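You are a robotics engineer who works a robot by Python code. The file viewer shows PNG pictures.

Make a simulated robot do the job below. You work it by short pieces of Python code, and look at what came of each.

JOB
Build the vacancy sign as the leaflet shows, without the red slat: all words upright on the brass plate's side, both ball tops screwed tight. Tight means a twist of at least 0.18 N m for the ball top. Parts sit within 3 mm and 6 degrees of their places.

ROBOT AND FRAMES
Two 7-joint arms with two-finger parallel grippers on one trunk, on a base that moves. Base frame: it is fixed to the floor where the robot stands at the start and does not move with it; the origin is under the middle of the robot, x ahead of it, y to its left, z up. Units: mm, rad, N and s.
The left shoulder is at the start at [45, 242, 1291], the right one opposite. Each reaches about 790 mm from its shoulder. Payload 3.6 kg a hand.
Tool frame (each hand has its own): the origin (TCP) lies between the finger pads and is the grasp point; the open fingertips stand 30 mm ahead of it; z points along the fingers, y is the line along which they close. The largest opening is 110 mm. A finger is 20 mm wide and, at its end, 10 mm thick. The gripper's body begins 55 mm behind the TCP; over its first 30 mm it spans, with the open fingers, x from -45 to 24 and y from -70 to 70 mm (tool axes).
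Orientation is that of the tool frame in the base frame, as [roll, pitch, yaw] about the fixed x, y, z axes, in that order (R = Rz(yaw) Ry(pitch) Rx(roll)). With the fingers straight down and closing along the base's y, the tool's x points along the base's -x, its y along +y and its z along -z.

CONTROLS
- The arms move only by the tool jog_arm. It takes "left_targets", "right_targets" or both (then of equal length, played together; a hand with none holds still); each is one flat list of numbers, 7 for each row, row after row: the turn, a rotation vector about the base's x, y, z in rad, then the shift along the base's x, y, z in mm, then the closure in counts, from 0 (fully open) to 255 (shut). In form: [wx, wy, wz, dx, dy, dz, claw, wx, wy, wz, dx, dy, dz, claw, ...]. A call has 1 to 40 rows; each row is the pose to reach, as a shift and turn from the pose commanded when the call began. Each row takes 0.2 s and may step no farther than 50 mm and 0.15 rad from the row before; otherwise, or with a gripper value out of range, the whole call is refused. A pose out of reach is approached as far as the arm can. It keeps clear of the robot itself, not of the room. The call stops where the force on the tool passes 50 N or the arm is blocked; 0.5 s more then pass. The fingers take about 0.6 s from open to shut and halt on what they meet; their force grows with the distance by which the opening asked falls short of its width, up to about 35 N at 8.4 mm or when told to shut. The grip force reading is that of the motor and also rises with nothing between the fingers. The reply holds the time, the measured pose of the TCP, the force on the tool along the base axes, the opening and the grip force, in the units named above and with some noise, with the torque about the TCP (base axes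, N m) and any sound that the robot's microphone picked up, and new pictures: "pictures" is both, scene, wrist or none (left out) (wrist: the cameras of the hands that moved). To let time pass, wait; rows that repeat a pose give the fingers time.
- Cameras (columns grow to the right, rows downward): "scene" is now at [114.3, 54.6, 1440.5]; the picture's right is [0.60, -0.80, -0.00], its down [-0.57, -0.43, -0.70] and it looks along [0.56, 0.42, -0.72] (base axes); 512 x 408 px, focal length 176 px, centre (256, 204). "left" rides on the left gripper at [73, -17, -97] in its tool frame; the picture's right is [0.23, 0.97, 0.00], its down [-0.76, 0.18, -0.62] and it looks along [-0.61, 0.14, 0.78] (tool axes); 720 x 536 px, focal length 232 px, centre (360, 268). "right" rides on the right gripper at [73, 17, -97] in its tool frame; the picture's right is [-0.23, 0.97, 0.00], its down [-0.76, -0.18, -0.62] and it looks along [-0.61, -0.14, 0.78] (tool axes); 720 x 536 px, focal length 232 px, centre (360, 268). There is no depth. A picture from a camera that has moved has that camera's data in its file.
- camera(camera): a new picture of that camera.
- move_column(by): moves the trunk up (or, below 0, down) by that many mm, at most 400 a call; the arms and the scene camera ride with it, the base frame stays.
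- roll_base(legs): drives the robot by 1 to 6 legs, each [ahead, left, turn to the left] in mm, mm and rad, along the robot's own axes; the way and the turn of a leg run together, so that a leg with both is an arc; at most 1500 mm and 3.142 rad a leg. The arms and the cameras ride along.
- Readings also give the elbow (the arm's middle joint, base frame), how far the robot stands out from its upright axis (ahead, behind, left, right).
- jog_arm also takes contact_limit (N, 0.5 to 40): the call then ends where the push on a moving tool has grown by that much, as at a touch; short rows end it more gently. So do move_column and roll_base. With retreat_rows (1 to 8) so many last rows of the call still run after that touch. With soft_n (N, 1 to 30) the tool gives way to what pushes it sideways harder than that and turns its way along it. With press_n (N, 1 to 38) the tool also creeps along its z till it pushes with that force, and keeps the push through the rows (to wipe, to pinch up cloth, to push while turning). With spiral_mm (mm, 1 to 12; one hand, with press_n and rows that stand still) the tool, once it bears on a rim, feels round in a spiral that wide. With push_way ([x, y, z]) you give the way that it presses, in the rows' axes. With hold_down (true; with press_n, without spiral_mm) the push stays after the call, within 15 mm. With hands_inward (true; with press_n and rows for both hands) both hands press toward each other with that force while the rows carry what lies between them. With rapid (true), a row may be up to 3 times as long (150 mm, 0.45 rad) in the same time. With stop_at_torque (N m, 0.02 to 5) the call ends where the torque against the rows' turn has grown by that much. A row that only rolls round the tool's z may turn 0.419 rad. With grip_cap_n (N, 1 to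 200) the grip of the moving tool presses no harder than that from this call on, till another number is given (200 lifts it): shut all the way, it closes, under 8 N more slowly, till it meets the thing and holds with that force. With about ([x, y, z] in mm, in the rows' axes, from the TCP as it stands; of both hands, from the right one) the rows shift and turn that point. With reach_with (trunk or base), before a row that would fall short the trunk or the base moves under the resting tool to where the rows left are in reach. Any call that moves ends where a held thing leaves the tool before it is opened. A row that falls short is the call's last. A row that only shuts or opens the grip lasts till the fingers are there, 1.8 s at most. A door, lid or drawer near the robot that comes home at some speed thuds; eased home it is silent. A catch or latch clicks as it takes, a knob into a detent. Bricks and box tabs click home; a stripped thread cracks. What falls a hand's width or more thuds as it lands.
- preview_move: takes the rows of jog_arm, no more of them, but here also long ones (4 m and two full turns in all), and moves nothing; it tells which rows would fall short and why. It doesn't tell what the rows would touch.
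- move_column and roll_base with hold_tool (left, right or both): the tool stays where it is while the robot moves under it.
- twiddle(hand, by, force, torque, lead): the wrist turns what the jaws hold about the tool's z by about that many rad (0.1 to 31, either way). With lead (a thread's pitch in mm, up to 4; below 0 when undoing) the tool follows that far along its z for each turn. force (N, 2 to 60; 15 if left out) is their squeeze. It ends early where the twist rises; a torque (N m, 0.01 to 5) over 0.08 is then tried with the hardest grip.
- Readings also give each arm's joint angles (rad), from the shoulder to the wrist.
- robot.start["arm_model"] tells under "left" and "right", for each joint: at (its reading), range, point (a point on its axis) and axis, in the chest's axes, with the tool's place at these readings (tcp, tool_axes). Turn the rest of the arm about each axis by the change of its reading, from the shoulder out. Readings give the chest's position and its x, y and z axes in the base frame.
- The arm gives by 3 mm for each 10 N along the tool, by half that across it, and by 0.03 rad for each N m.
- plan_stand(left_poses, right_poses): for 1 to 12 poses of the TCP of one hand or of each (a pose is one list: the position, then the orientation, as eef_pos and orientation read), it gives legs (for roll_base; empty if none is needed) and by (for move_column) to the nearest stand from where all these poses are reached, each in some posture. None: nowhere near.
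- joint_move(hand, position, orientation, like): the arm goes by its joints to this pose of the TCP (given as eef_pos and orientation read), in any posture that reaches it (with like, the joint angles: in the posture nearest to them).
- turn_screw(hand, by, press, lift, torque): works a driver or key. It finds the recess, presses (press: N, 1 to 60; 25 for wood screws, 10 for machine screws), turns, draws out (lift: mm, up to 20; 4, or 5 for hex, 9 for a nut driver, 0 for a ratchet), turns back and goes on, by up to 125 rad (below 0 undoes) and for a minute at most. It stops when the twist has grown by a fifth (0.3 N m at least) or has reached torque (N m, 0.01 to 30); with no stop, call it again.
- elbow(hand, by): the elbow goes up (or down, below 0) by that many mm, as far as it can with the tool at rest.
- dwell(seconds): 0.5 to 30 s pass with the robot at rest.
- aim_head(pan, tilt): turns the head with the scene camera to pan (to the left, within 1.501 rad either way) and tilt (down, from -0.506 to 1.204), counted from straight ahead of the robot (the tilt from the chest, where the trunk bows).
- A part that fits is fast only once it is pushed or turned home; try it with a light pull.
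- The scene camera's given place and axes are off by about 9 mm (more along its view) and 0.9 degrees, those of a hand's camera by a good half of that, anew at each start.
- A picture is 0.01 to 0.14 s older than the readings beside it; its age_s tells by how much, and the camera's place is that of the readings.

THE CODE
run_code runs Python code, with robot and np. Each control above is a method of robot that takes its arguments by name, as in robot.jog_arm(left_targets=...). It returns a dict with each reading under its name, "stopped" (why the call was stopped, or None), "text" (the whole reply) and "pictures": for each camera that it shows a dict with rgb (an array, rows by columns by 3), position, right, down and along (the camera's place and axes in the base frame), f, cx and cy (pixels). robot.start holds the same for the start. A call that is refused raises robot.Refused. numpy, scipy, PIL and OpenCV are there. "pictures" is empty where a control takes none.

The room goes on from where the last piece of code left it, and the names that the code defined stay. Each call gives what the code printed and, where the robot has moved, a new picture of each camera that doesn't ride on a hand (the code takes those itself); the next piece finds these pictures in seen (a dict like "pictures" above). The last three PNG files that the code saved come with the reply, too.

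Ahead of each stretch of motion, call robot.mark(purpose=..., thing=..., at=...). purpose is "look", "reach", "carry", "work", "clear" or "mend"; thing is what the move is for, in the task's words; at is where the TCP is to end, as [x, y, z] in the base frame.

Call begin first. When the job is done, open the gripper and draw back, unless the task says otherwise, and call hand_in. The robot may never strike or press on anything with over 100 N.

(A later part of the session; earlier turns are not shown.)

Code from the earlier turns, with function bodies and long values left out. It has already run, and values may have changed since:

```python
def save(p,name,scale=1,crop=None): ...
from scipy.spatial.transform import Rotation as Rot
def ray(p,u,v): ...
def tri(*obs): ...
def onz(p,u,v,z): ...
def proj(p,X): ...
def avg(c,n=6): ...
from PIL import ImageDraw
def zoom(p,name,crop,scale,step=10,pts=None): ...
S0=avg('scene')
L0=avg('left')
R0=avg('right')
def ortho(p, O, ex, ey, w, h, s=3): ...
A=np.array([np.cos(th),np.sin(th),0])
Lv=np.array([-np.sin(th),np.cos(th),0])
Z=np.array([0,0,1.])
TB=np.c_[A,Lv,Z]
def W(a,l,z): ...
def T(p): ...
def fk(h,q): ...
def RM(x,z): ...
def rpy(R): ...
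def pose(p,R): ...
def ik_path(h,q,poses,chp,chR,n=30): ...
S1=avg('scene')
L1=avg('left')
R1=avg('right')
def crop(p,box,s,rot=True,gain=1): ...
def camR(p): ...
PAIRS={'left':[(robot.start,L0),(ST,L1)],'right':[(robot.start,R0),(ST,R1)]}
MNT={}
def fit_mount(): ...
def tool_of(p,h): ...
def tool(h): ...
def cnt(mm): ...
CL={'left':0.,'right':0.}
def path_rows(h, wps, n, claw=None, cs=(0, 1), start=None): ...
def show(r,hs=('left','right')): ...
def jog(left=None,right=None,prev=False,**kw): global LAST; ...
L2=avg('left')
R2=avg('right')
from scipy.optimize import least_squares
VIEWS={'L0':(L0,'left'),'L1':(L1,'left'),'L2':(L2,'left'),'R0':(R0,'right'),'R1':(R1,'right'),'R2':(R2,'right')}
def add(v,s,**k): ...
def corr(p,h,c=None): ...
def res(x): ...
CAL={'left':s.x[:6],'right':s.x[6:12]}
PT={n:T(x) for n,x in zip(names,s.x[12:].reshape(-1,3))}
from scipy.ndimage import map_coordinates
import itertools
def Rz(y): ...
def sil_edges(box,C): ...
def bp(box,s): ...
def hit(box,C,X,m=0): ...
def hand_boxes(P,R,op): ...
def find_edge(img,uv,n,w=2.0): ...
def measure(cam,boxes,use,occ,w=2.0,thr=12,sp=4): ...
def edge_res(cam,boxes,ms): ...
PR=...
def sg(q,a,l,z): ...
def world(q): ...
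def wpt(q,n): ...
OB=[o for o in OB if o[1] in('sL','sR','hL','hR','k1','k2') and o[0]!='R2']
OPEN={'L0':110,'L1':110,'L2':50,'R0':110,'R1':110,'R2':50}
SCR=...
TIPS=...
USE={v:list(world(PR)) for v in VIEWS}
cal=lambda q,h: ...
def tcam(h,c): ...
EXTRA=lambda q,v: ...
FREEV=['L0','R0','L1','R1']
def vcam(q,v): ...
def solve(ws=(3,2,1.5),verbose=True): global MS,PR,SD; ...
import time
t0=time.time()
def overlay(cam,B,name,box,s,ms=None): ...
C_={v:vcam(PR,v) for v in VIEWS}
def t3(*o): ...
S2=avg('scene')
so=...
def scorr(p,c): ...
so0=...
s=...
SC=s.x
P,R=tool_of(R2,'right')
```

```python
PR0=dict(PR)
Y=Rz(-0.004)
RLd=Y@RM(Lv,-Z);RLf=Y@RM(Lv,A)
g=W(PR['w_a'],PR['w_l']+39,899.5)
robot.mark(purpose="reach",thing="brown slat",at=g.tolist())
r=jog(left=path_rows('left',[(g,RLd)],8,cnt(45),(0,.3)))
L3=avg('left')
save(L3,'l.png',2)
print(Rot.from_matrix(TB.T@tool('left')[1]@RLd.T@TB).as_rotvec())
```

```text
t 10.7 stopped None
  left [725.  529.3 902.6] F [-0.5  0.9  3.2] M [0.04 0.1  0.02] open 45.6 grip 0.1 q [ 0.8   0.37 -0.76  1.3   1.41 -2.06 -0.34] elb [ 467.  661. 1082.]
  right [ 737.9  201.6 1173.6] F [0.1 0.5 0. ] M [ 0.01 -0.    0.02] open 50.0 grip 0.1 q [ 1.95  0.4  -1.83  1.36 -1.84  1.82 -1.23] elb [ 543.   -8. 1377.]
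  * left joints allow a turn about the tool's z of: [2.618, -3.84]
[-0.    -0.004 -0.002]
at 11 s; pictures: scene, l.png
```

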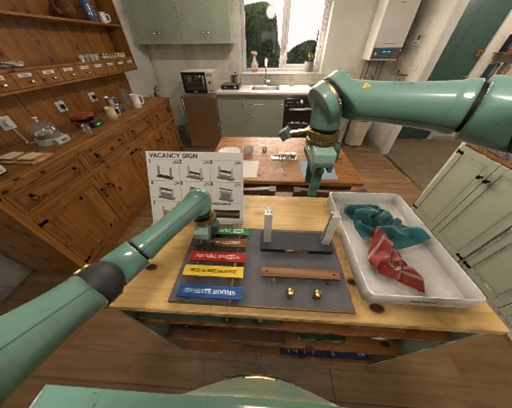

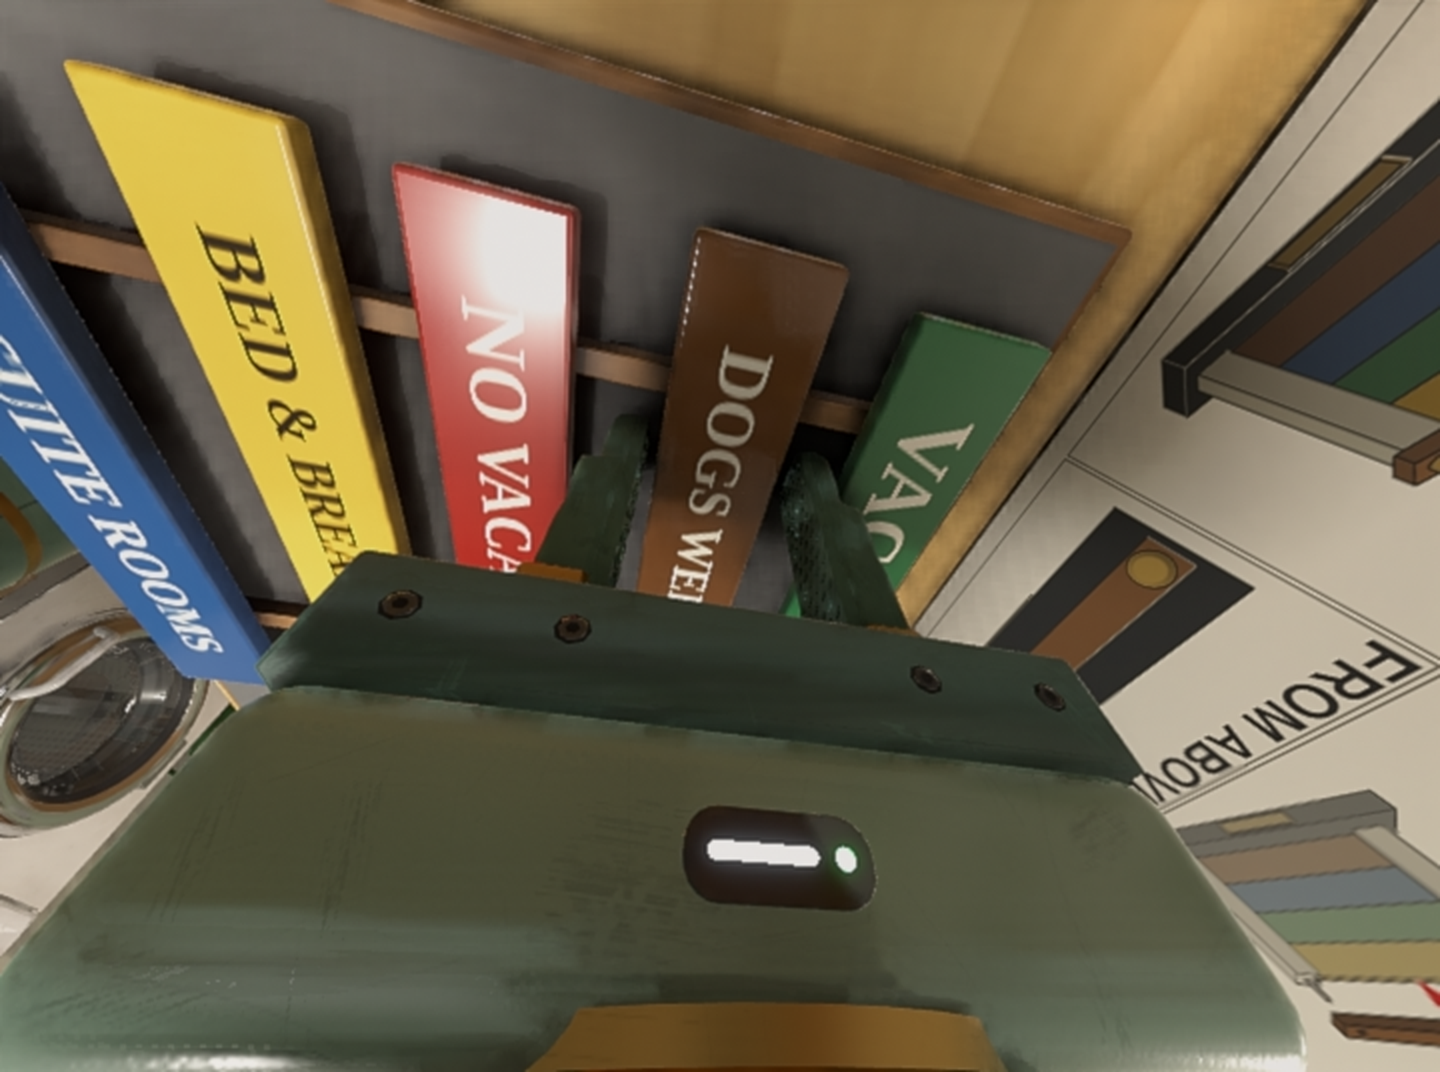

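```python
print(fit_mount())
robot.mark(purpose="reach",thing="brown slat",at=W(724,529.3,904).tolist())
d=W(-1,0,2.5)
r=jog(left=[[0,0,0,*d,cnt(41)],[0,0,0,*d,255]])
L4=avg('left')
save(L4,'l.png',2)
VIEWS['L3']=(L3,'left');OPEN['L3']=45.6;USE['L3']=list('byrwg')
overlay(vcam(PR,'L3'),world(PR),'s.png',(0,0,560,360),2.5)
```

```text
(array([ 72.72 ,  15.963, -97.193]), array([[-0.228, -0.762, -0.607],
       [ 0.974, -0.179, -0.142],
       [-0.001, -0.623,  0.782]]), array([1.162, 1.05 , 0.952]))
t 11.3 stopped None
  left [723.  529.5 902.6] F [ 0.5  0.3 -1.4] M [0.02 0.02 0.  ] open 35.0 grip 35.4 q [ 0.8   0.38 -0.76  1.31  1.42 -2.07 -0.33] elb [ 468.  666. 1084.]
  right [ 738.3  201.6 1173.2] F [-1.2 -0.1 -0.3] M [-0.01  0.    0.  ] open 50.0 grip 0.0 q [ 1.95  0.4  -1.83  1.36 -1.84  1.82 -1.23] elb [ 543.   -8. 1377.]
  * left joints allow a turn about the tool's z of: [2.618, -3.84]
at 11 s; pictures: scene, l.png, s.png
```

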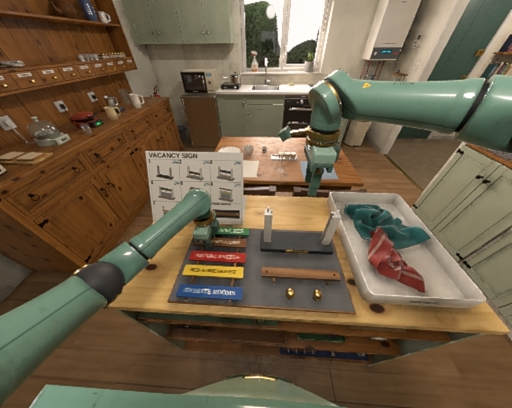

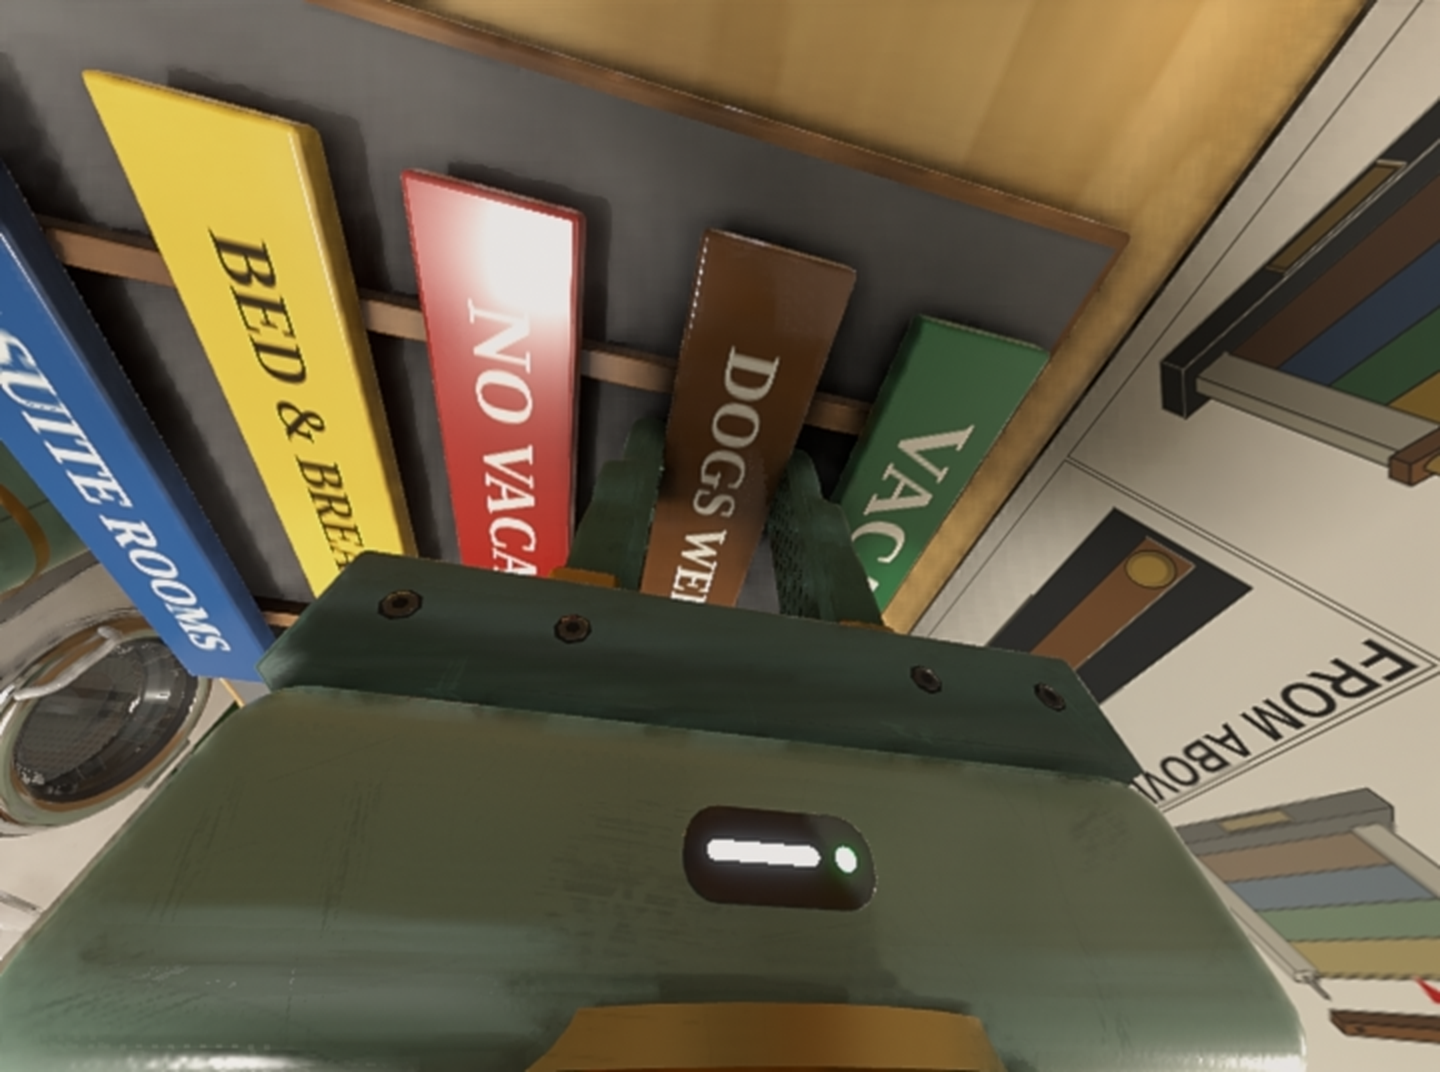

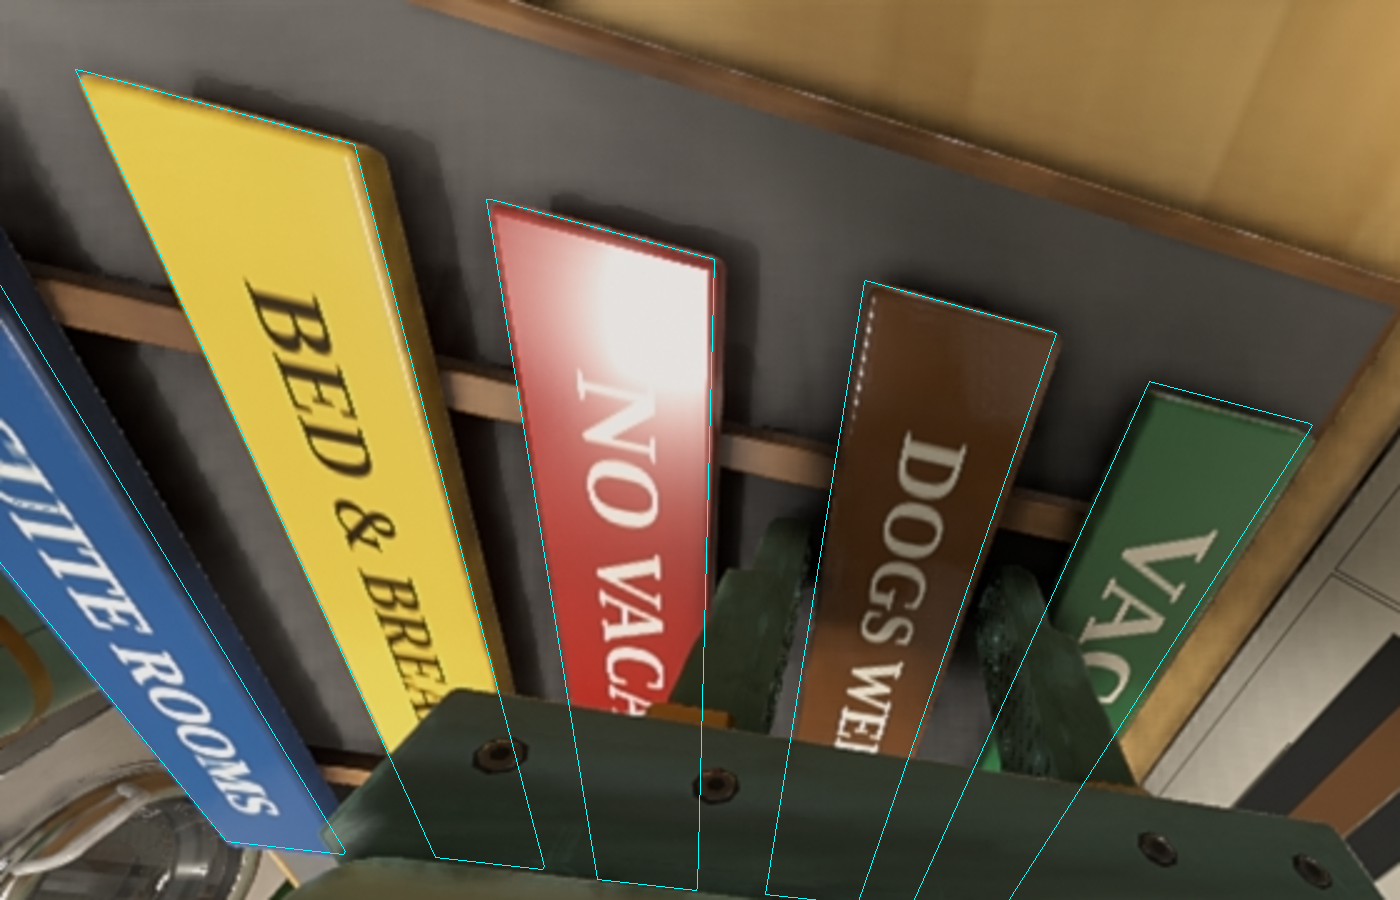

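```python
def shift(cam,x,about=None):
    q=dict(cam);R=Rot.from_rotvec(TB@x[3:]).as_matrix();c=cam['position'] if about is None else about
    q['position']=c+R@(cam['position']-c)+TB@x[:3]
    for k in('right','down','along'): q[k]=R@cam[k]
    return q
PR['st']=8;PR['sl']=199.5;PR['sw']=35.3;PR['g_l']=486
def locate(p,h,op,use,B=None,sig=(2,.004)):
    B=B or world(PR);c0=corr(p,h);x=np.zeros(6);P,R=tool_of(p,h)
    for w in(6,4,2.5,1.5):
        ms=measure(shift(c0,x,P),B,use,hand_boxes(P,R,op),w)
        s=least_squares(lambda x:np.r_[edge_res(shift(c0,x,P),B,ms)/.5,x[:3]/sig[0],x[3:]/sig[1]],x,loss='soft_l1',x_scale='jac');x=s.x
    print(T(P).round(1),x[:3].round(2),(x[3:]*1000).round(1),len(s.fun),np.median(abs(s.fun))*.5);return shift(c0,x,P),ms
locate(L2,'left',50,list('byrg'));locate(L3,'left',45,list('byrg'));c,ms=locate(L4,'left',35,list('byrg'))
overlay(c,world(PR),'s.png',(0,0,560,360),2.5,ms)
for h in PAIRS:
  for r_,p_ in PAIRS[h]: print(h,T(r_[h+'_eef_pos']).round(1),T(tool_of(p_,h)[0]).round(1),r_['chest position'],r_['robot x, y, heading'],p_['age_s'])
```

```text
[ 719.5  528.5 1019.9] [ 0.06  0.02 -1.09] [-0.4  2.1  0.7] 232 0.23791915942812775
[725.  529.3 902.6] [-1.41  0.1  -1.8 ] [-3.6 -0.2  3.5] 164 0.3309034211333283
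[723.  529.5 902.6] [-0.23  0.54 -0.69] [ 0.2 -1.1  5. ] 163 0.33527487313108634
left [ 404.8  354.9 1226.4] [ 405.8  355.9 1225.8] [25.9, 0.1, 1292.9] [1.3, -0.2, -0.003] 0.024
left [ 538.   749.7 1225.2] [ 539.3  751.9 1227.1] [169.6, 363.1, 1290.9] [143.7, 358.0, 0.191] 0.028
left [ 719.1  528.  1021.2] [ 719.5  528.5 1019.9] [169.9, 363.0, 1290.4] [143.7, 358.0, 0.191] 0.036
left [722.4 529.  902.6] [725.  529.3 902.6] [169.4, 362.8, 1290.6] [143.7, 358.0, 0.191] 0.037
left [722.6 528.8 904.4] [723.  529.5 902.6] [170.0, 363.0, 1290.4] [143.7, 358.0, 0.191] 0.037
right [ 410.5  -44.9 1189.3] [ 408.8  -43.6 1189. ] [25.9, 0.1, 1292.9] [1.3, -0.2, -0.003] 0.045
right [ 618.9  360.5 1190.1] [ 618.1  359.5 1189.8] [169.6, 363.1, 1290.9] [143.7, 358.0, 0.191] 0.05
right [ 739.   203.4 1172.2] [ 738.2  201.6 1173.3] [169.9, 363.0, 1290.4] [143.7, 358.0, 0.191] 0.025
right [ 738.6  203.4 1172.5] [ 737.9  201.6 1173.6] [169.4, 362.8, 1290.6] [143.7, 358.0, 0.191] 0.025
right [ 739.   203.3 1172.1] [ 738.3  201.6 1173.2] [170.0, 363.0, 1290.4] [143.7, 358.0, 0.191] 0.025
at 11 s; pictures: s.png
```

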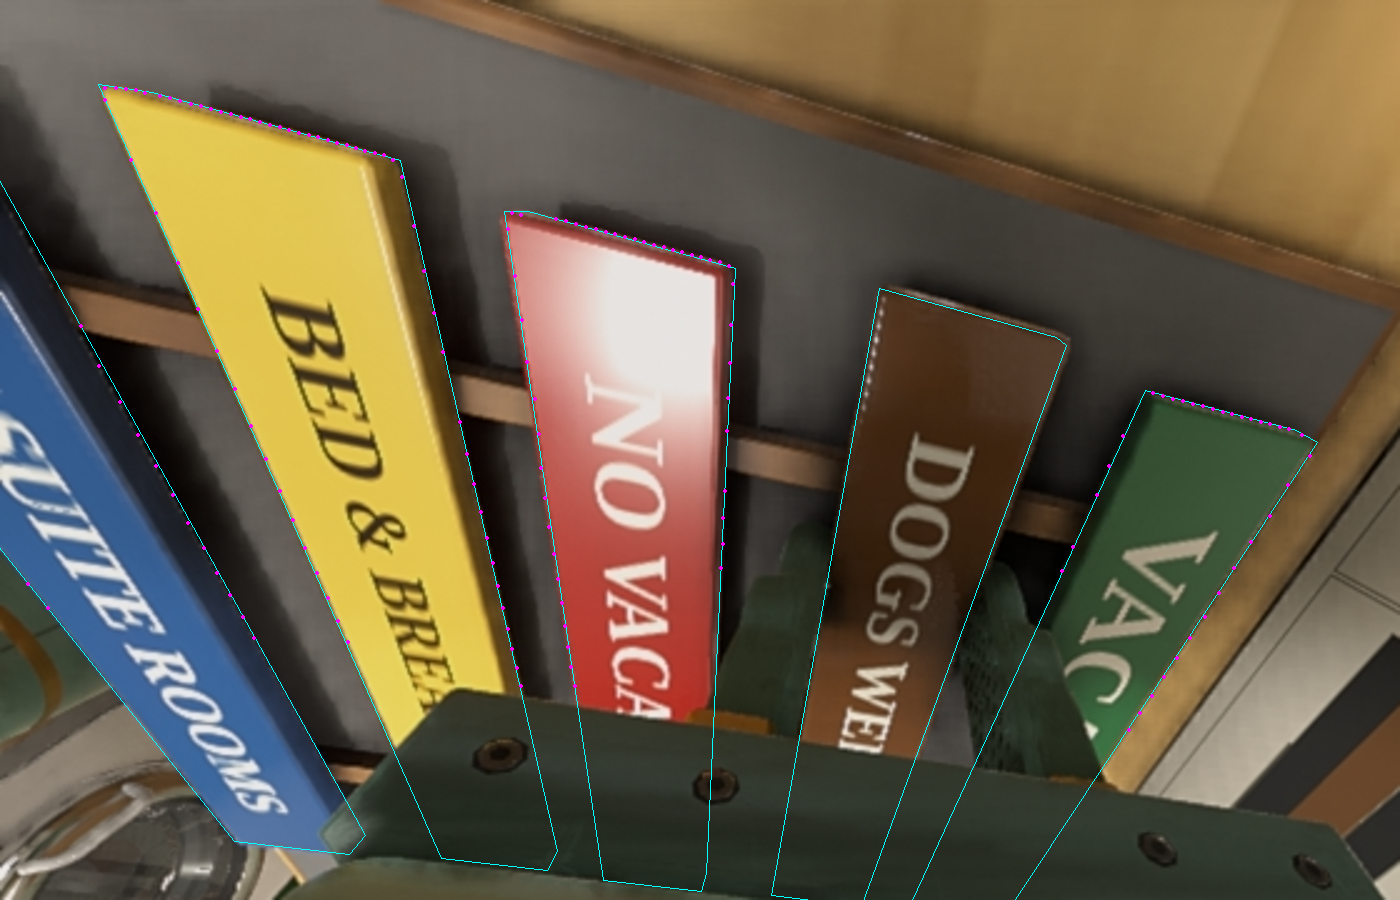

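```python
def meas(r,h):
    P,R=tool_of(robot.camera(camera=h)['pictures'][h],h)
    R2_=Rot.from_euler('xyz',r[h+'_orientation']).as_matrix()
    return (P+np.array(r[h+'_eef_pos']))/2,Rot.from_matrix(np.array([R,R2_])).mean().as_matrix()
EST={h:meas(LAST,h) for h in('left','right')}
def tool(h): return EST[h]
def upd(r,rows={},gain=.35):
    global LAST;LAST=r
    for h in EST:
        Pm,Rm=meas(r,h);P,R=EST[h]
        if rows.get(h) is not None:
            d=np.ravel(rows[h])[-7:];P=P+d[3:6];R=Rot.from_rotvec(d[:3]).as_matrix()@R;k=gain
        else: k=0
        e=Rot.from_matrix(Rm@R.T).as_rotvec()
        if np.linalg.norm(Pm-P)>3 or np.linalg.norm(e)>.02 or (r['stopped'] and k): k=1
        EST[h]=(P+k*(Pm-P),Rot.from_rotvec(k*e).as_matrix()@R)
        if k or h in rows: print(' ',h,'est',T(EST[h][0]).round(1),'meas-pred',T(Pm-P).round(1),(T(e)*1000).round(0),'F',T(r[h+'_wrist_force']).round(1),'M',T(r[h+'_moment']).round(2),'open',r[h+'_opening'],'grip',r[h+'_grasp_force'],'q',np.round(r[h+'_joint angles'],2),'elb',T(r[h+'_elbow']).round())
    print('t',r['time'],'stopped',r['stopped'])
    for ln in r['text'].split('\n'):
        if ln.split(':')[0] not in robot.start and 'joints allow' not in ln: print('  *',ln)
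def jog(left=None,right=None,prev=False,**kw):
    a={}
    if left is not None:a['left_targets']=[float(v) for v in np.ravel(left)]
    if right is not None:a['right_targets']=[float(v) for v in np.ravel(right)]
    if prev:
        r=robot.preview_move(**a);print(r['text']);return 'every row is in reach' in r['text']
    r=robot.jog_arm(**a,**kw)
    if left is not None:CL['left']=float(np.ravel(left)[-1])
    if right is not None:CL['right']=float(np.ravel(right)[-1])
    upd(r,{'left':left,'right':right});return r
def rot(ax,deg): return Rot.from_rotvec(np.array(ax)*np.radians(deg)).as_matrix()
RRt=rot(A,10)@RLd;print(T(RRt[:,2]))
GA,GL,ZH=737.6,205.7,1085
HO=W(GA-28.5,GL+38.5,ZH)
p=T(tool('left')[0])
rl=path_rows('left',[(W(p[0],p[1],945),RLd),(W(670,485,1060),rot(Lv,-55)@RLd),(W(680,330,ZH),RLf),(HO,RLf)],22)
rr=path_rows('right',[(W(GA,GL-5,1165),RRt)],22,cnt(34))
if jog(rl,rr,prev=True):
    robot.mark(purpose="carry",thing="brown slat",at=HO.tolist())
    r=jog(rl,rr)
    L5=avg('left');R5=avg('right');save(L5,'l.png',2);save(R5,'r.png',2)
```

```text
[-0.     0.174 -0.985]
every row is in reach
  left est [ 709.1  244.  1085.4] meas-pred [ 0.1 -0.7  1. ] [-4. -3.  2.] F [ 0.7  1.2 -0.1] M [0.   0.02 0.01] open 35.0 grip 35.3 q [ 0.73 -0.06 -1.31  1.56 -0.4  -1.66  0.3 ] elb [ 449.  523. 1051.]
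  right est [ 736.8  200.3 1165.2] meas-pred [-2.3 -1.2  0.7] [-0. -1.  1.] F [ 0.3  0.  -0.5] M [ 0.01 -0.   -0.01] open 34.9 grip 0.0 q [ 1.87  0.51 -1.73  1.43 -1.78  1.7  -1.19] elb [ 533.  -41. 1350.]
t 16.3 stopped None
at 16 s; pictures: scene, l.png, r.png
```

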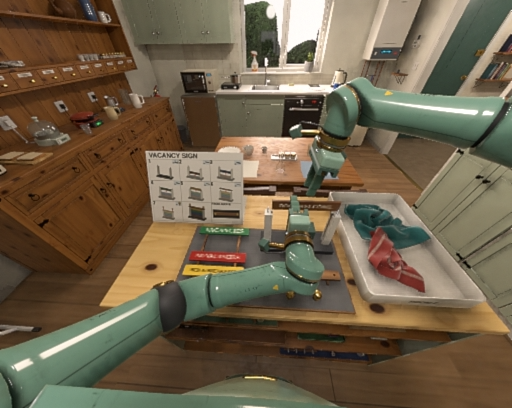

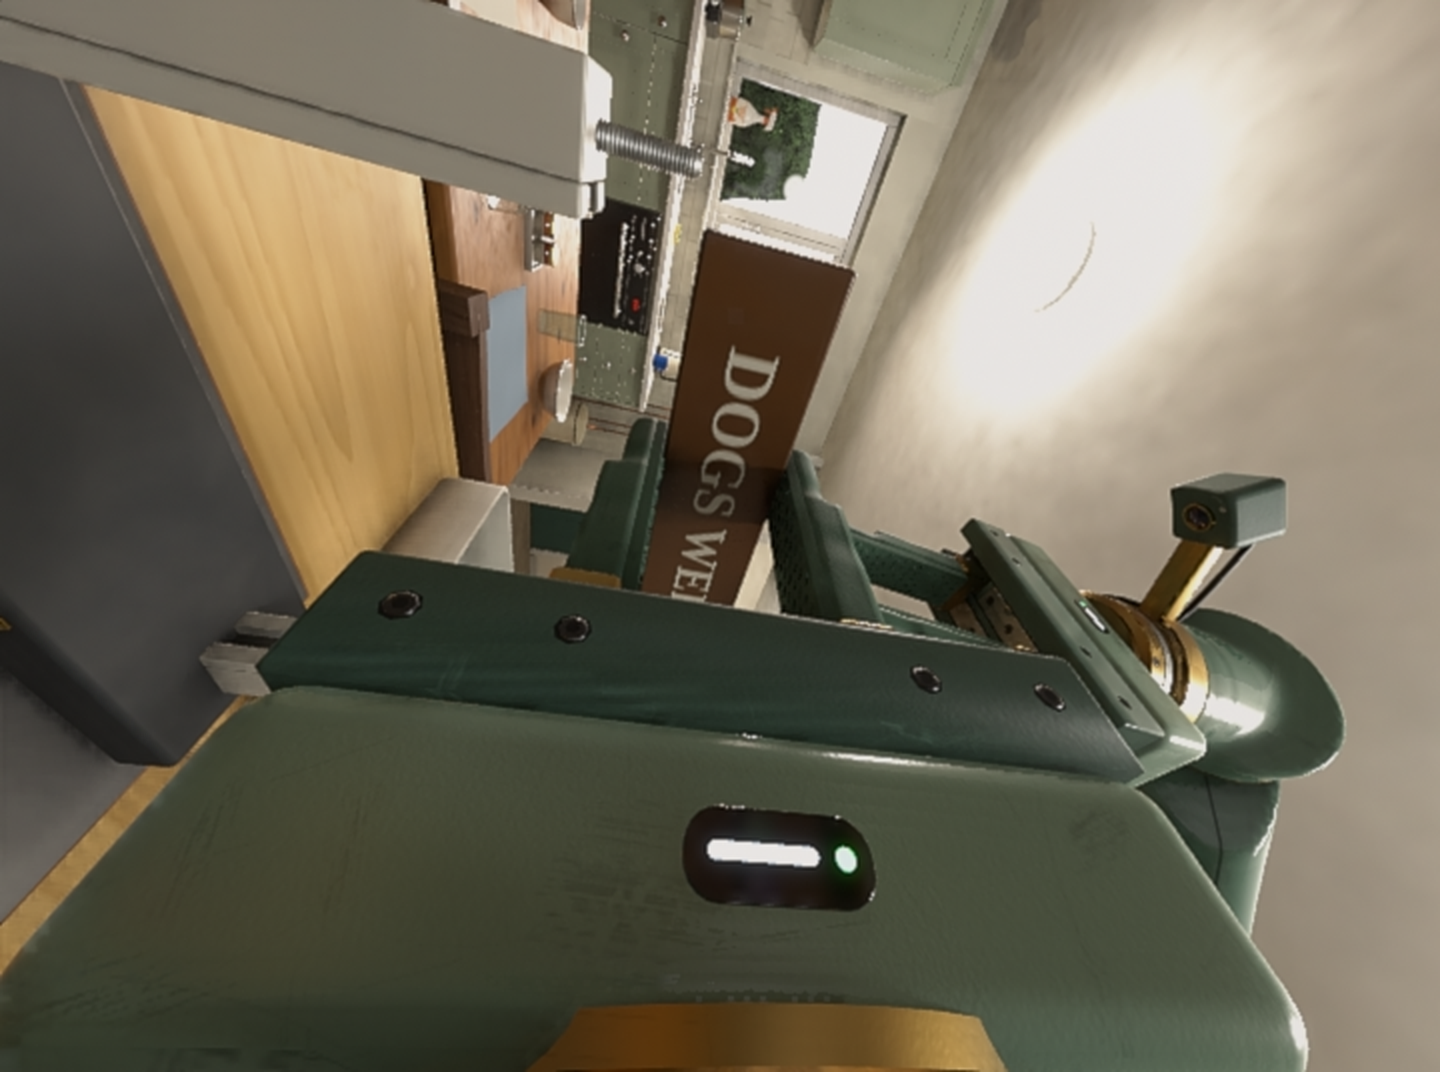

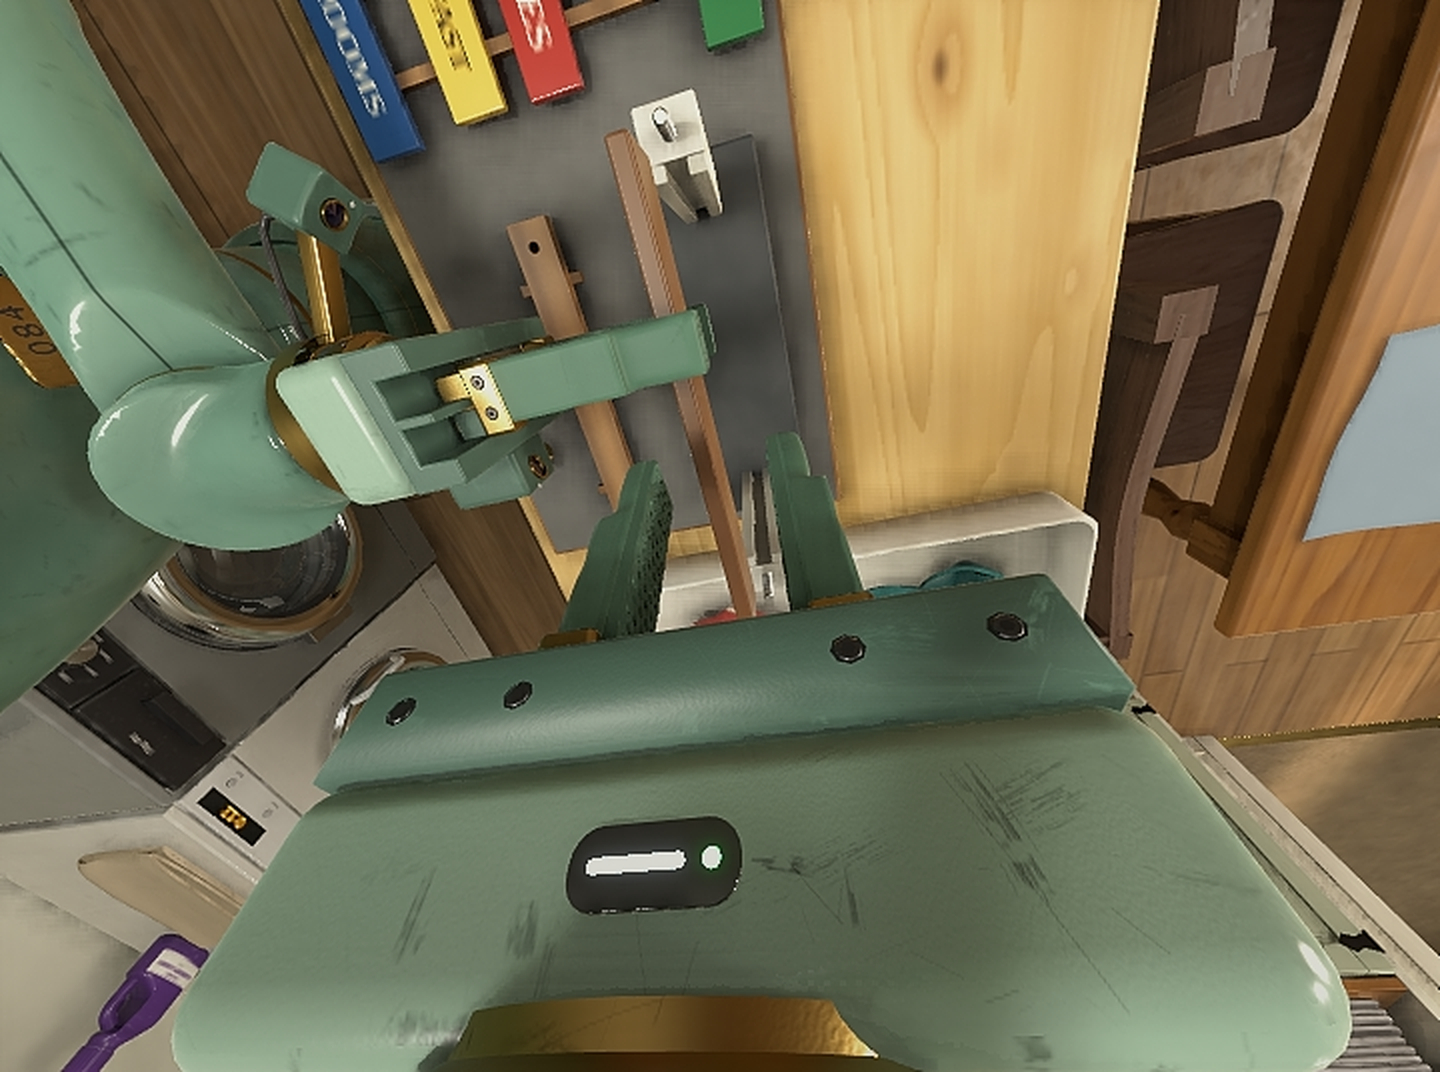

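```python
EST5=dict(EST)
cR=corr(R5,'right');cL=corr(L5,'left')
def intool(cam,uv,PRt,y):
    o,d=ray(cam,uv[0]/2,uv[1]/2);P,R=PRt;o=R.T@(o-P);d=R.T@d;return (o+d*(y-o[1])/d[1]).round(1)
for n,uv,y in [('tip',(707,305),18),('tip2',(700,308),27),('step',(614,324),32),('bump',(464,509),15),('bump',(533,493),15),('body',(366,504),62),('body',(417,493),62),('cam',(272,143),0),('cam',(312,160),-30),('cam',(365,205),-30),('cam',(248,196),5)]: print(n,intool(cR,uv,EST['left'],y))
for uv,y in [((1172,487),5),((1230,474),5),((1285,480),10),((1285,530),0)]: print('rcam',intool(cL,uv,EST['right'],y))
B=world(PR);B.pop('w');B['held']=(W(GA,GL,ZH),RLf,np.array([199.5,35.3,8])/2)
overlay(cR,B,'r.png',(290,35,400,165),10)
overlay(cL,B,'l.png',(260,10,440,150),8)
zoom(R5,'s.png',(345,225,410,315),14,5)
```

```text
tip [11.4 18.  32.6]
tip2 [11.3 27.  30.9]
step [13.2 32.   3.9]
bump [-41.1  15.  -88.4]
bump [-40.5  15.  -55.7]
body [-17.7  62.  -82.7]
body [-17.8  62.  -64.4]
cam [ 90.3   0.  -97.4]
cam [  93.9  -30.  -107.9]
cam [ 76.3 -30.  -95.9]
cam [  78.3    5.  -111.4]
rcam [ 81.1   5.  -56.9]
rcam [ 91.9   5.  -69.7]
rcam [ 97.6  10.  -96.8]
rcam [  85.2    0.  -103. ]
at 16 s; pictures: r.png, l.png, s.png
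```

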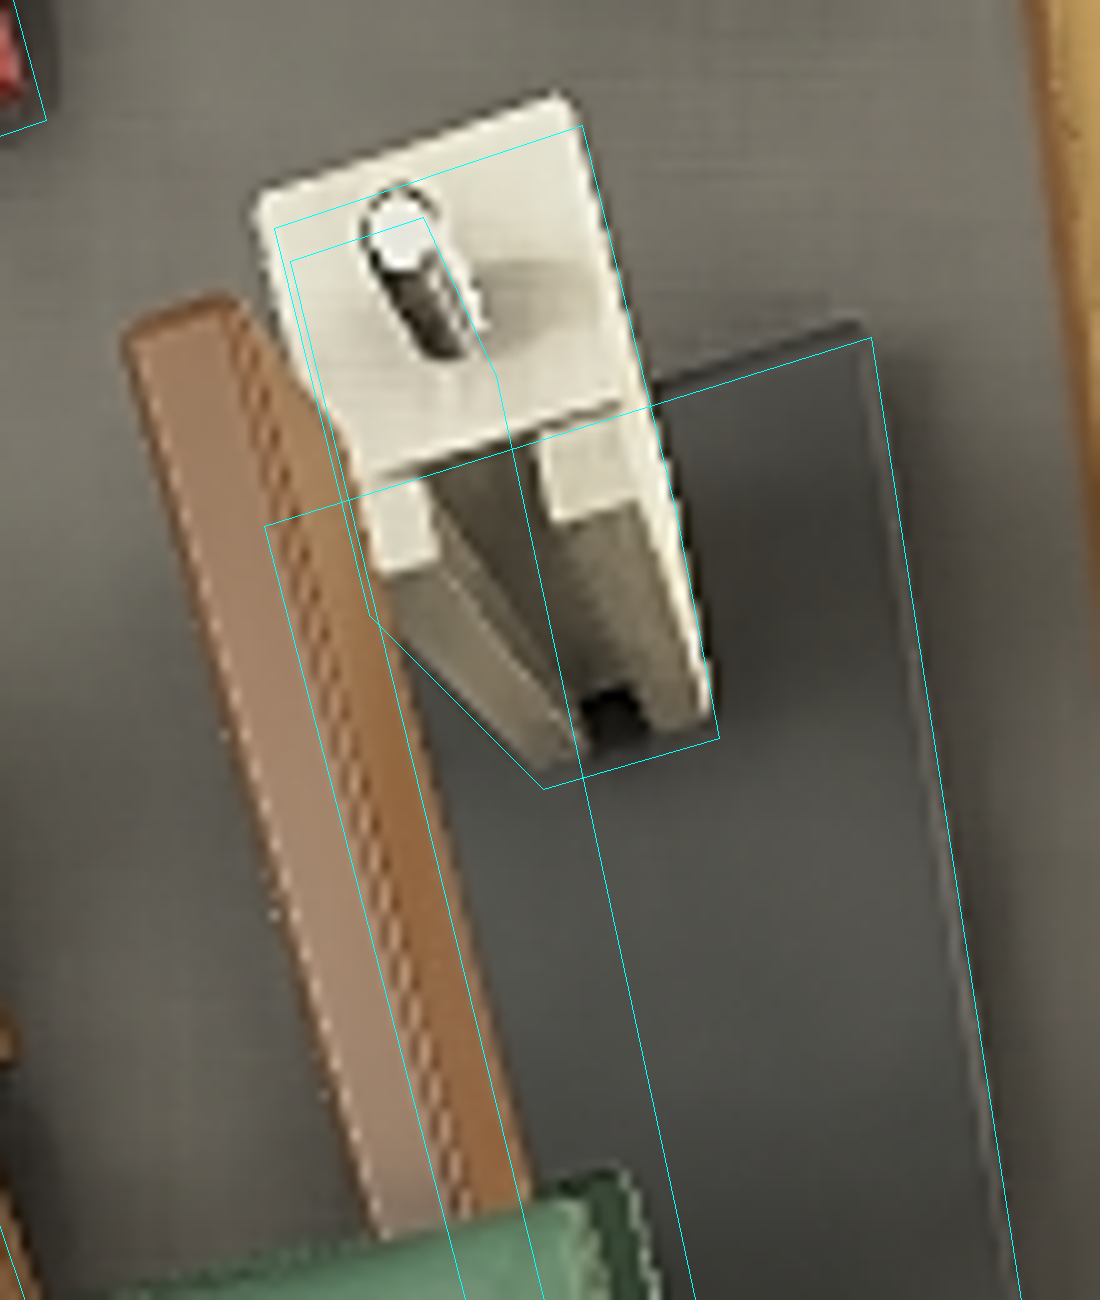

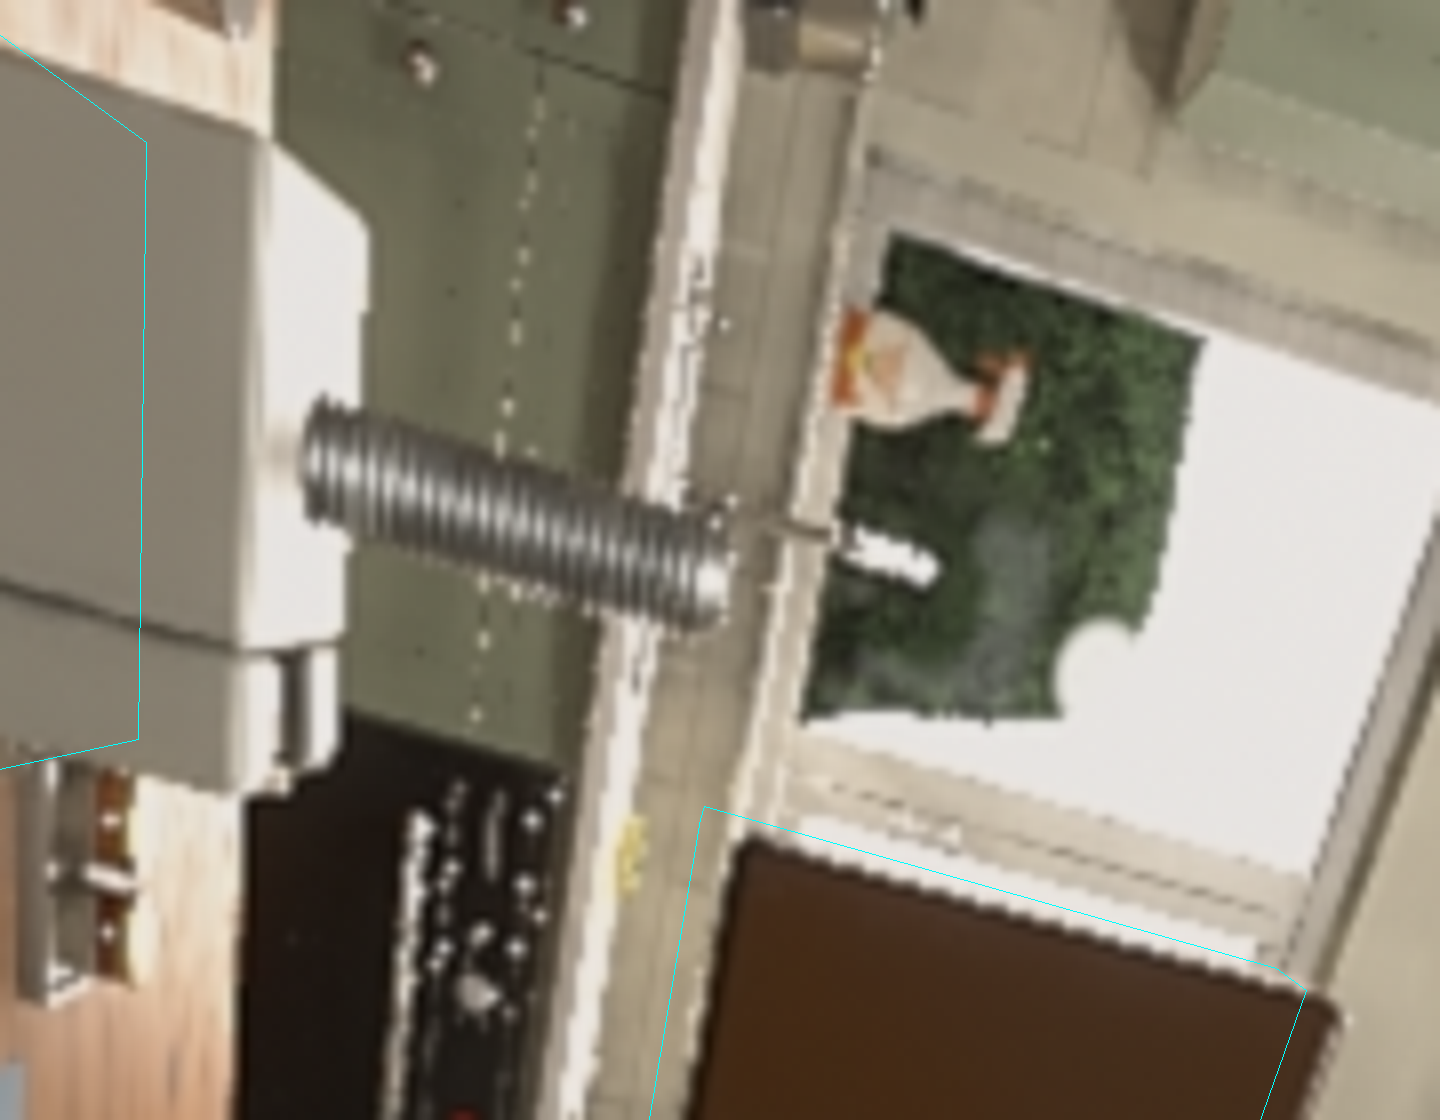

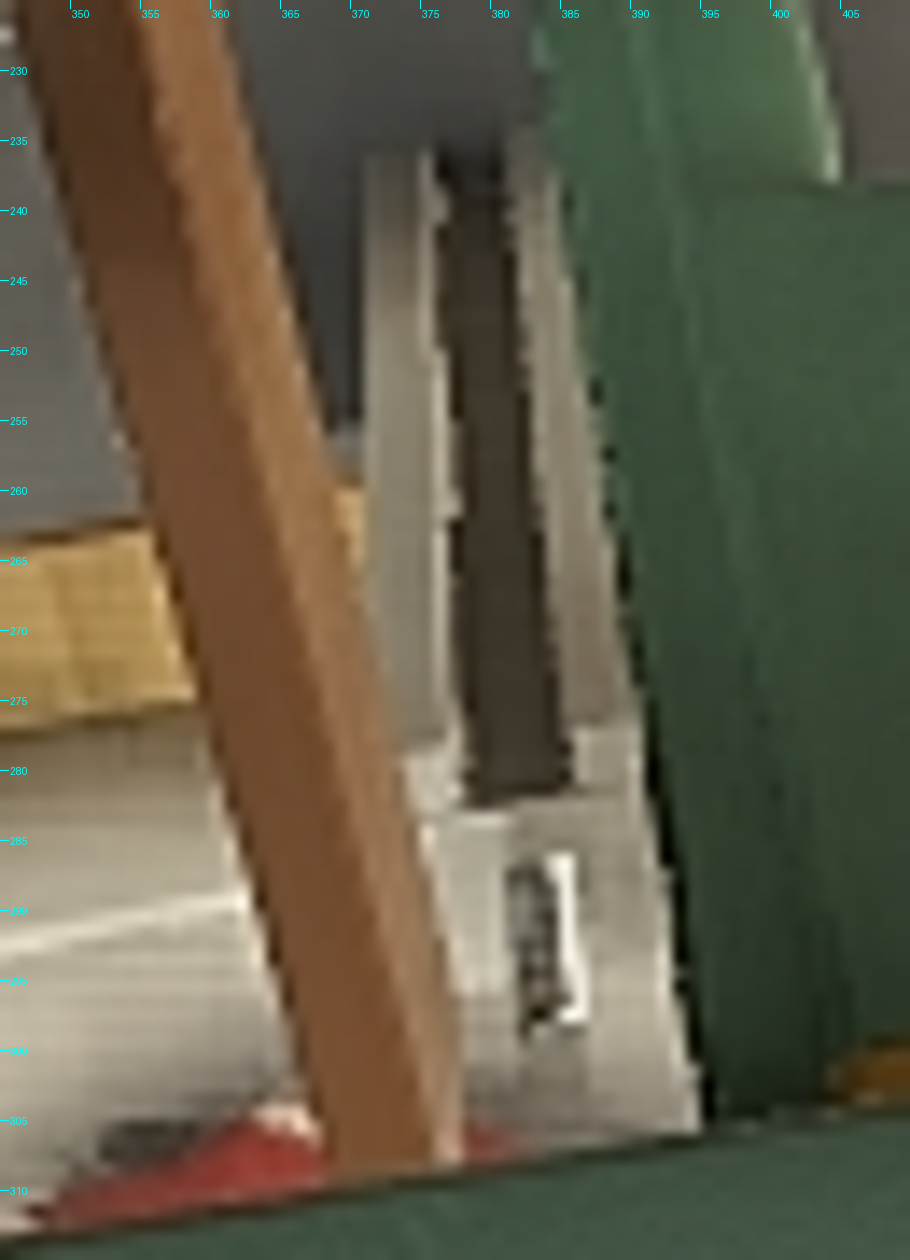

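```python
def withpose(p,h,PRt):
    P,R=PRt;t,M=MNT[h];q=dict(p);q['position']=P+R@t;q['right'],q['down'],q['along']=(R@M).T;return q
def mean_pose(r,p,h):
    P,R=tool_of(p,h);R2_=Rot.from_euler('xyz',r[h+'_orientation']).as_matrix()
    return (P+np.array(r[h+'_eef_pos']))/2,Rot.from_matrix(np.array([R,R2_])).mean().as_matrix()
for v,p,h,i in [('L0',L0,'left',0),('L1',L1,'left',1),('L2',L2,'left',2),('L3',L3,'left',3),('L4',L4,'left',4),('R0',R0,'right',0),('R1',R1,'right',1),('R2',R2,'right',2)]:
    VIEWS[v]=(withpose(p,h,mean_pose(PAIRS[h][i][0],p,h)),h)
VIEWS['L5']=(withpose(L5,'left',EST5['left']),'left');VIEWS['R5']=(withpose(R5,'right',EST5['right']),'right')
OPEN.update(L4=35,L5=35,R5=35);USE['L4']=list('byrg');USE['L5']=['pL','base','held'];USE['R5']=['pL','base','held','y','r','g','b']
add('L5',1,GLNpo=(294,27.3),GLFpo=(306.5,38),GLNpi=(289.3,110),GLFpi=(302,105.7),GLNpb=(289.7,91.5),sL=(349,81.5),HNb=(352.3,114),HNt=(427.7,135))
add('R5',1,GLNpo=(315.2,54.3),GLFpo=(346.3,43.8),sL=(330,58),GLFpb=(352.3,75.2),GLFgb=(343.5,78.2),GLNgb=(332.2,81.8),GLNgi=(334.2,90.8),GLFgi=(345.3,87.7),GLFpi=(354,84.8),GRNgb=(378.3,282.9),GRFgb=(386.1,281.8),GRFgi=(385.6,277),sR=(384.5,297.8),HNt=(302.1,68),HFt=(313.2,63.8),hL=(266.8,123.7))
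def heldbox(q,k='H'):
    return (W(q[k+'a'],q[k+'l'],q[k+'z']),TB@Rot.from_rotvec([q[k+'0'],q[k+'1'],q[k+'2']]).as_matrix(),np.array([q['st'],q['sl'],q['sw']])/2)
_wpt=wpt
def wpt(q,n):
    if n[0]=='H': return bp(heldbox(q),[1 if n[1]=='F' else -1,1,1 if n[2]=='t' else -1])
    return _wpt(q,n)
EXTRA=lambda q,v:{'held':heldbox(q)} if v in('L5','R5') else {}
PR.update(Ha=730,Hl=205,Hz=1086,H0=0,H1=0,H2=0,fz=30,fd=.5,fx=9,fx2=-9,rt=10)
for k in('sz','bz','pz','stz','rz','kz'):PR[k]+=7
PR['left2']-=7;PR['right2']-=7
FREEV=list(VIEWS)
for v in FREEV:
    for i in range(6): PR[v+'_%d'%i]=0.
def vcam(q,v):
    p,h=VIEWS[v];return shift(corr(p,h,cal(q,h)),np.array([q[v+'_%d'%i] for i in range(6)]),tool_of(p,h)[0])
PRI=dict(fz=(30,1),fd=(.5,.7),fx=(9.3,1),fx2=(-9.3,1),st=(8,.05),rt=(10,.05))
rob=lambda r:np.sign(r)*np.sqrt(np.log1p(r*r))
def solve(ws=(3,2,1.5),verbose=True):
    global PR,MS,SD
    keys=list(PR)
    for w in ws:
        B=world(PR);MS={}
        for v,(p,h) in VIEWS.items():
            MS[v]=measure(vcam(PR,v),{**B,**EXTRA(PR,v)},[u for u in USE[v] if u!='rail'],hand_boxes(*tool_of(p,h),OPEN[v]),w) if w else []
        x0=np.array([PR[k] for k in keys],float)
        def res(x):
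            q=dict(zip(keys,x));B=world(q);cam={v:vcam(q,v) for v in VIEWS};r=[]
            for v in VIEWS: r.append(rob(edge_res(cam[v],{**B,**EXTRA(q,v)},MS[v])/0.6)*.8)
            for v,n,uv in OB: r.append(3*rob((proj(cam[v],wpt(q,n))-uv)/0.4/3))
            tc={h:tcam(h,cal(q,h)) for h in SCR}
            for h,op,sd,fx,uv in TIPS: r.append((proj(tc[h],[q[fx],sd*(op/2+q['fd']),q['fz']])-uv)/0.8)
            for h in SCR:
                for y,uv in zip([-q['sc2'],-q['sc1'],q['sc1'],q['sc2']],SCR[h]): r.append((proj(tc[h],[q['scx'],y,q['scz']])-np.array(uv)/2)/0.5)
                r.append(cal(q,h)/[4,4,5,.008,.008,.008])
            for v in FREEV: r.append(np.array([q[v+'_%d'%i] for i in range(6)])/[.7,.7,.7,.002,.002,.002]/(2 if v[1]=='0' else 1))
            r.append(np.array([(q[k]-m)/s for k,(m,s) in PRI.items()]))
            r.append((x-x0)/20)
            return np.concatenate(r)
        s=least_squares(res,x0,x_scale='jac',max_nfev=10)
        PR=dict(zip(keys,s.x));SD=dict(zip(keys,np.sqrt(np.abs(np.diag(np.linalg.pinv(s.jac.T@s.jac))))))
        print(w,len(s.fun),np.median(abs(s.fun))*.75)
    for h in CAL: CAL[h]=cal(PR,h)
    if verbose:
        print(', '.join('%s %.4g(%.2g)'%(k,PR[k],SD[k]) if abs(PR[k])<10 else '%s %.2f(%.2g)'%(k,PR[k],SD[k]) for k in keys if k[:2] not in VIEWS))
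        for v in VIEWS: print(v,np.round([PR[v+'_%d'%i]*(1000 if i>2 else 1) for i in range(6)],1))
solve((0,3,2,1.5))
B=world(PR);B.pop('w');B['held']=heldbox(PR)
overlay(vcam(PR,'R5'),B,'r.png',(270,30,430,320),5,MS['R5'])
overlay(vcam(PR,'L5'),B,'l.png',(160,0,460,310),4.5,MS['L5'])
```

```text
0 370 0.08333935696521749
3 2131 0.22127085786565232
2 2366 0.20943694999056525
1.5 2377 0.20762735624002276
sw 34.67(0.083), sl 197.81(0.35), st 7.971(0.047), sz 887.54(0.6), ga 738.00(0.37), gl 207.39(0.49), gy -0.003753(0.0015), bw 82.44(0.37), bl 261.93(0.69), bz 893.67(0.73), bt 19.27(0.76), pw 25.53(0.14), pin 93.62(0.22), pout 119.11(0.26), pz 1041.11(0.53), gb 99.95(0.24), gw 9.691(0.2), sp 108.61(0.25), stz 1062.97(0.55), ra 612.46(0.46), rl 205.48(0.55), ry -0.002024(0.0028), rw 29.88(20), rL 254.55(20), rz 891.18(0.72), rt 10.00(0.05), fx 9.921(0.48), fx2 -9.073(0.54), fz 30.26(0.75), fd 0.611(0.26), scx 23.75(0.62), scz -63.91(0.66), sc1 24.90(0.27), sc2 45.33(0.48), k1a 622.19(0.67), k1l 723.83(0.87), k2a 530.62(0.73), k2l -15.69(0.95), kz 858.36(1), b_a 541.60(0.37), b_l 486.64(0.47), b_y -0.0008219(0.0017), y_a 607.65(0.34), y_l 491.21(0.45), y_y -8.369e-05(0.0016), r_a 661.95(0.34), r_l 488.87(0.45), r_y -0.002161(0.0018), w_a 723.24(0.36), w_l 491.62(0.47), w_y -0.00109(0.002), g_a 780.69(0.43), g_l 486.23(0.5), g_y 0.007871(0.0025), left0 -0.05593(0.48), left1 -0.3951(0.25), left2 -6.046(0.57), left3 -0.005791(0.0011), left4 0.002286(0.0014), left5 -0.002758(0.0013), right0 4.983(0.52), right1 3.051(0.25), right2 -6.786(0.57), right3 0.004614(0.0011), right4 -0.00172(0.0014), right5 0.004621(0.0015), Ha 723.80(0.45), Hl 206.74(0.51), Hz 1085.23(0.66), H0 -0.01112(0.0041), H1 -0.2064(0.014), H2 -0.07246(0.0041)
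L0 [-0.9 -0.8  0.1  0.2  0.4 -0.3]
L1 [-0.5  0.6  0.3 -1.2  1.9  0.2]
L2 [ 0.7  0.   0.5 -0.1  1.7 -0. ]
R0 [-1.3 -0.3 -0.6  3.9 -0.6 -0.4]
R1 [-0.2  0.3 -0.9  0.7 -0.1  1.1]
R2 [ 0.1  0.6 -0.1 -0.4  2.2 -0.4]
L3 [ 0.2 -0.8  0.6 -0.5 -0.7  0.5]
L4 [ 0.1 -0.   0.7 -0.2 -1.   0.7]
L5 [ 0.5 -0.4 -0.6 -1.   0.9 -0.1]
R5 [-0.3 -0.  -0.3 -0.7 -0.1 -1. ]
at 16 s; pictures: r.png, l.png
```

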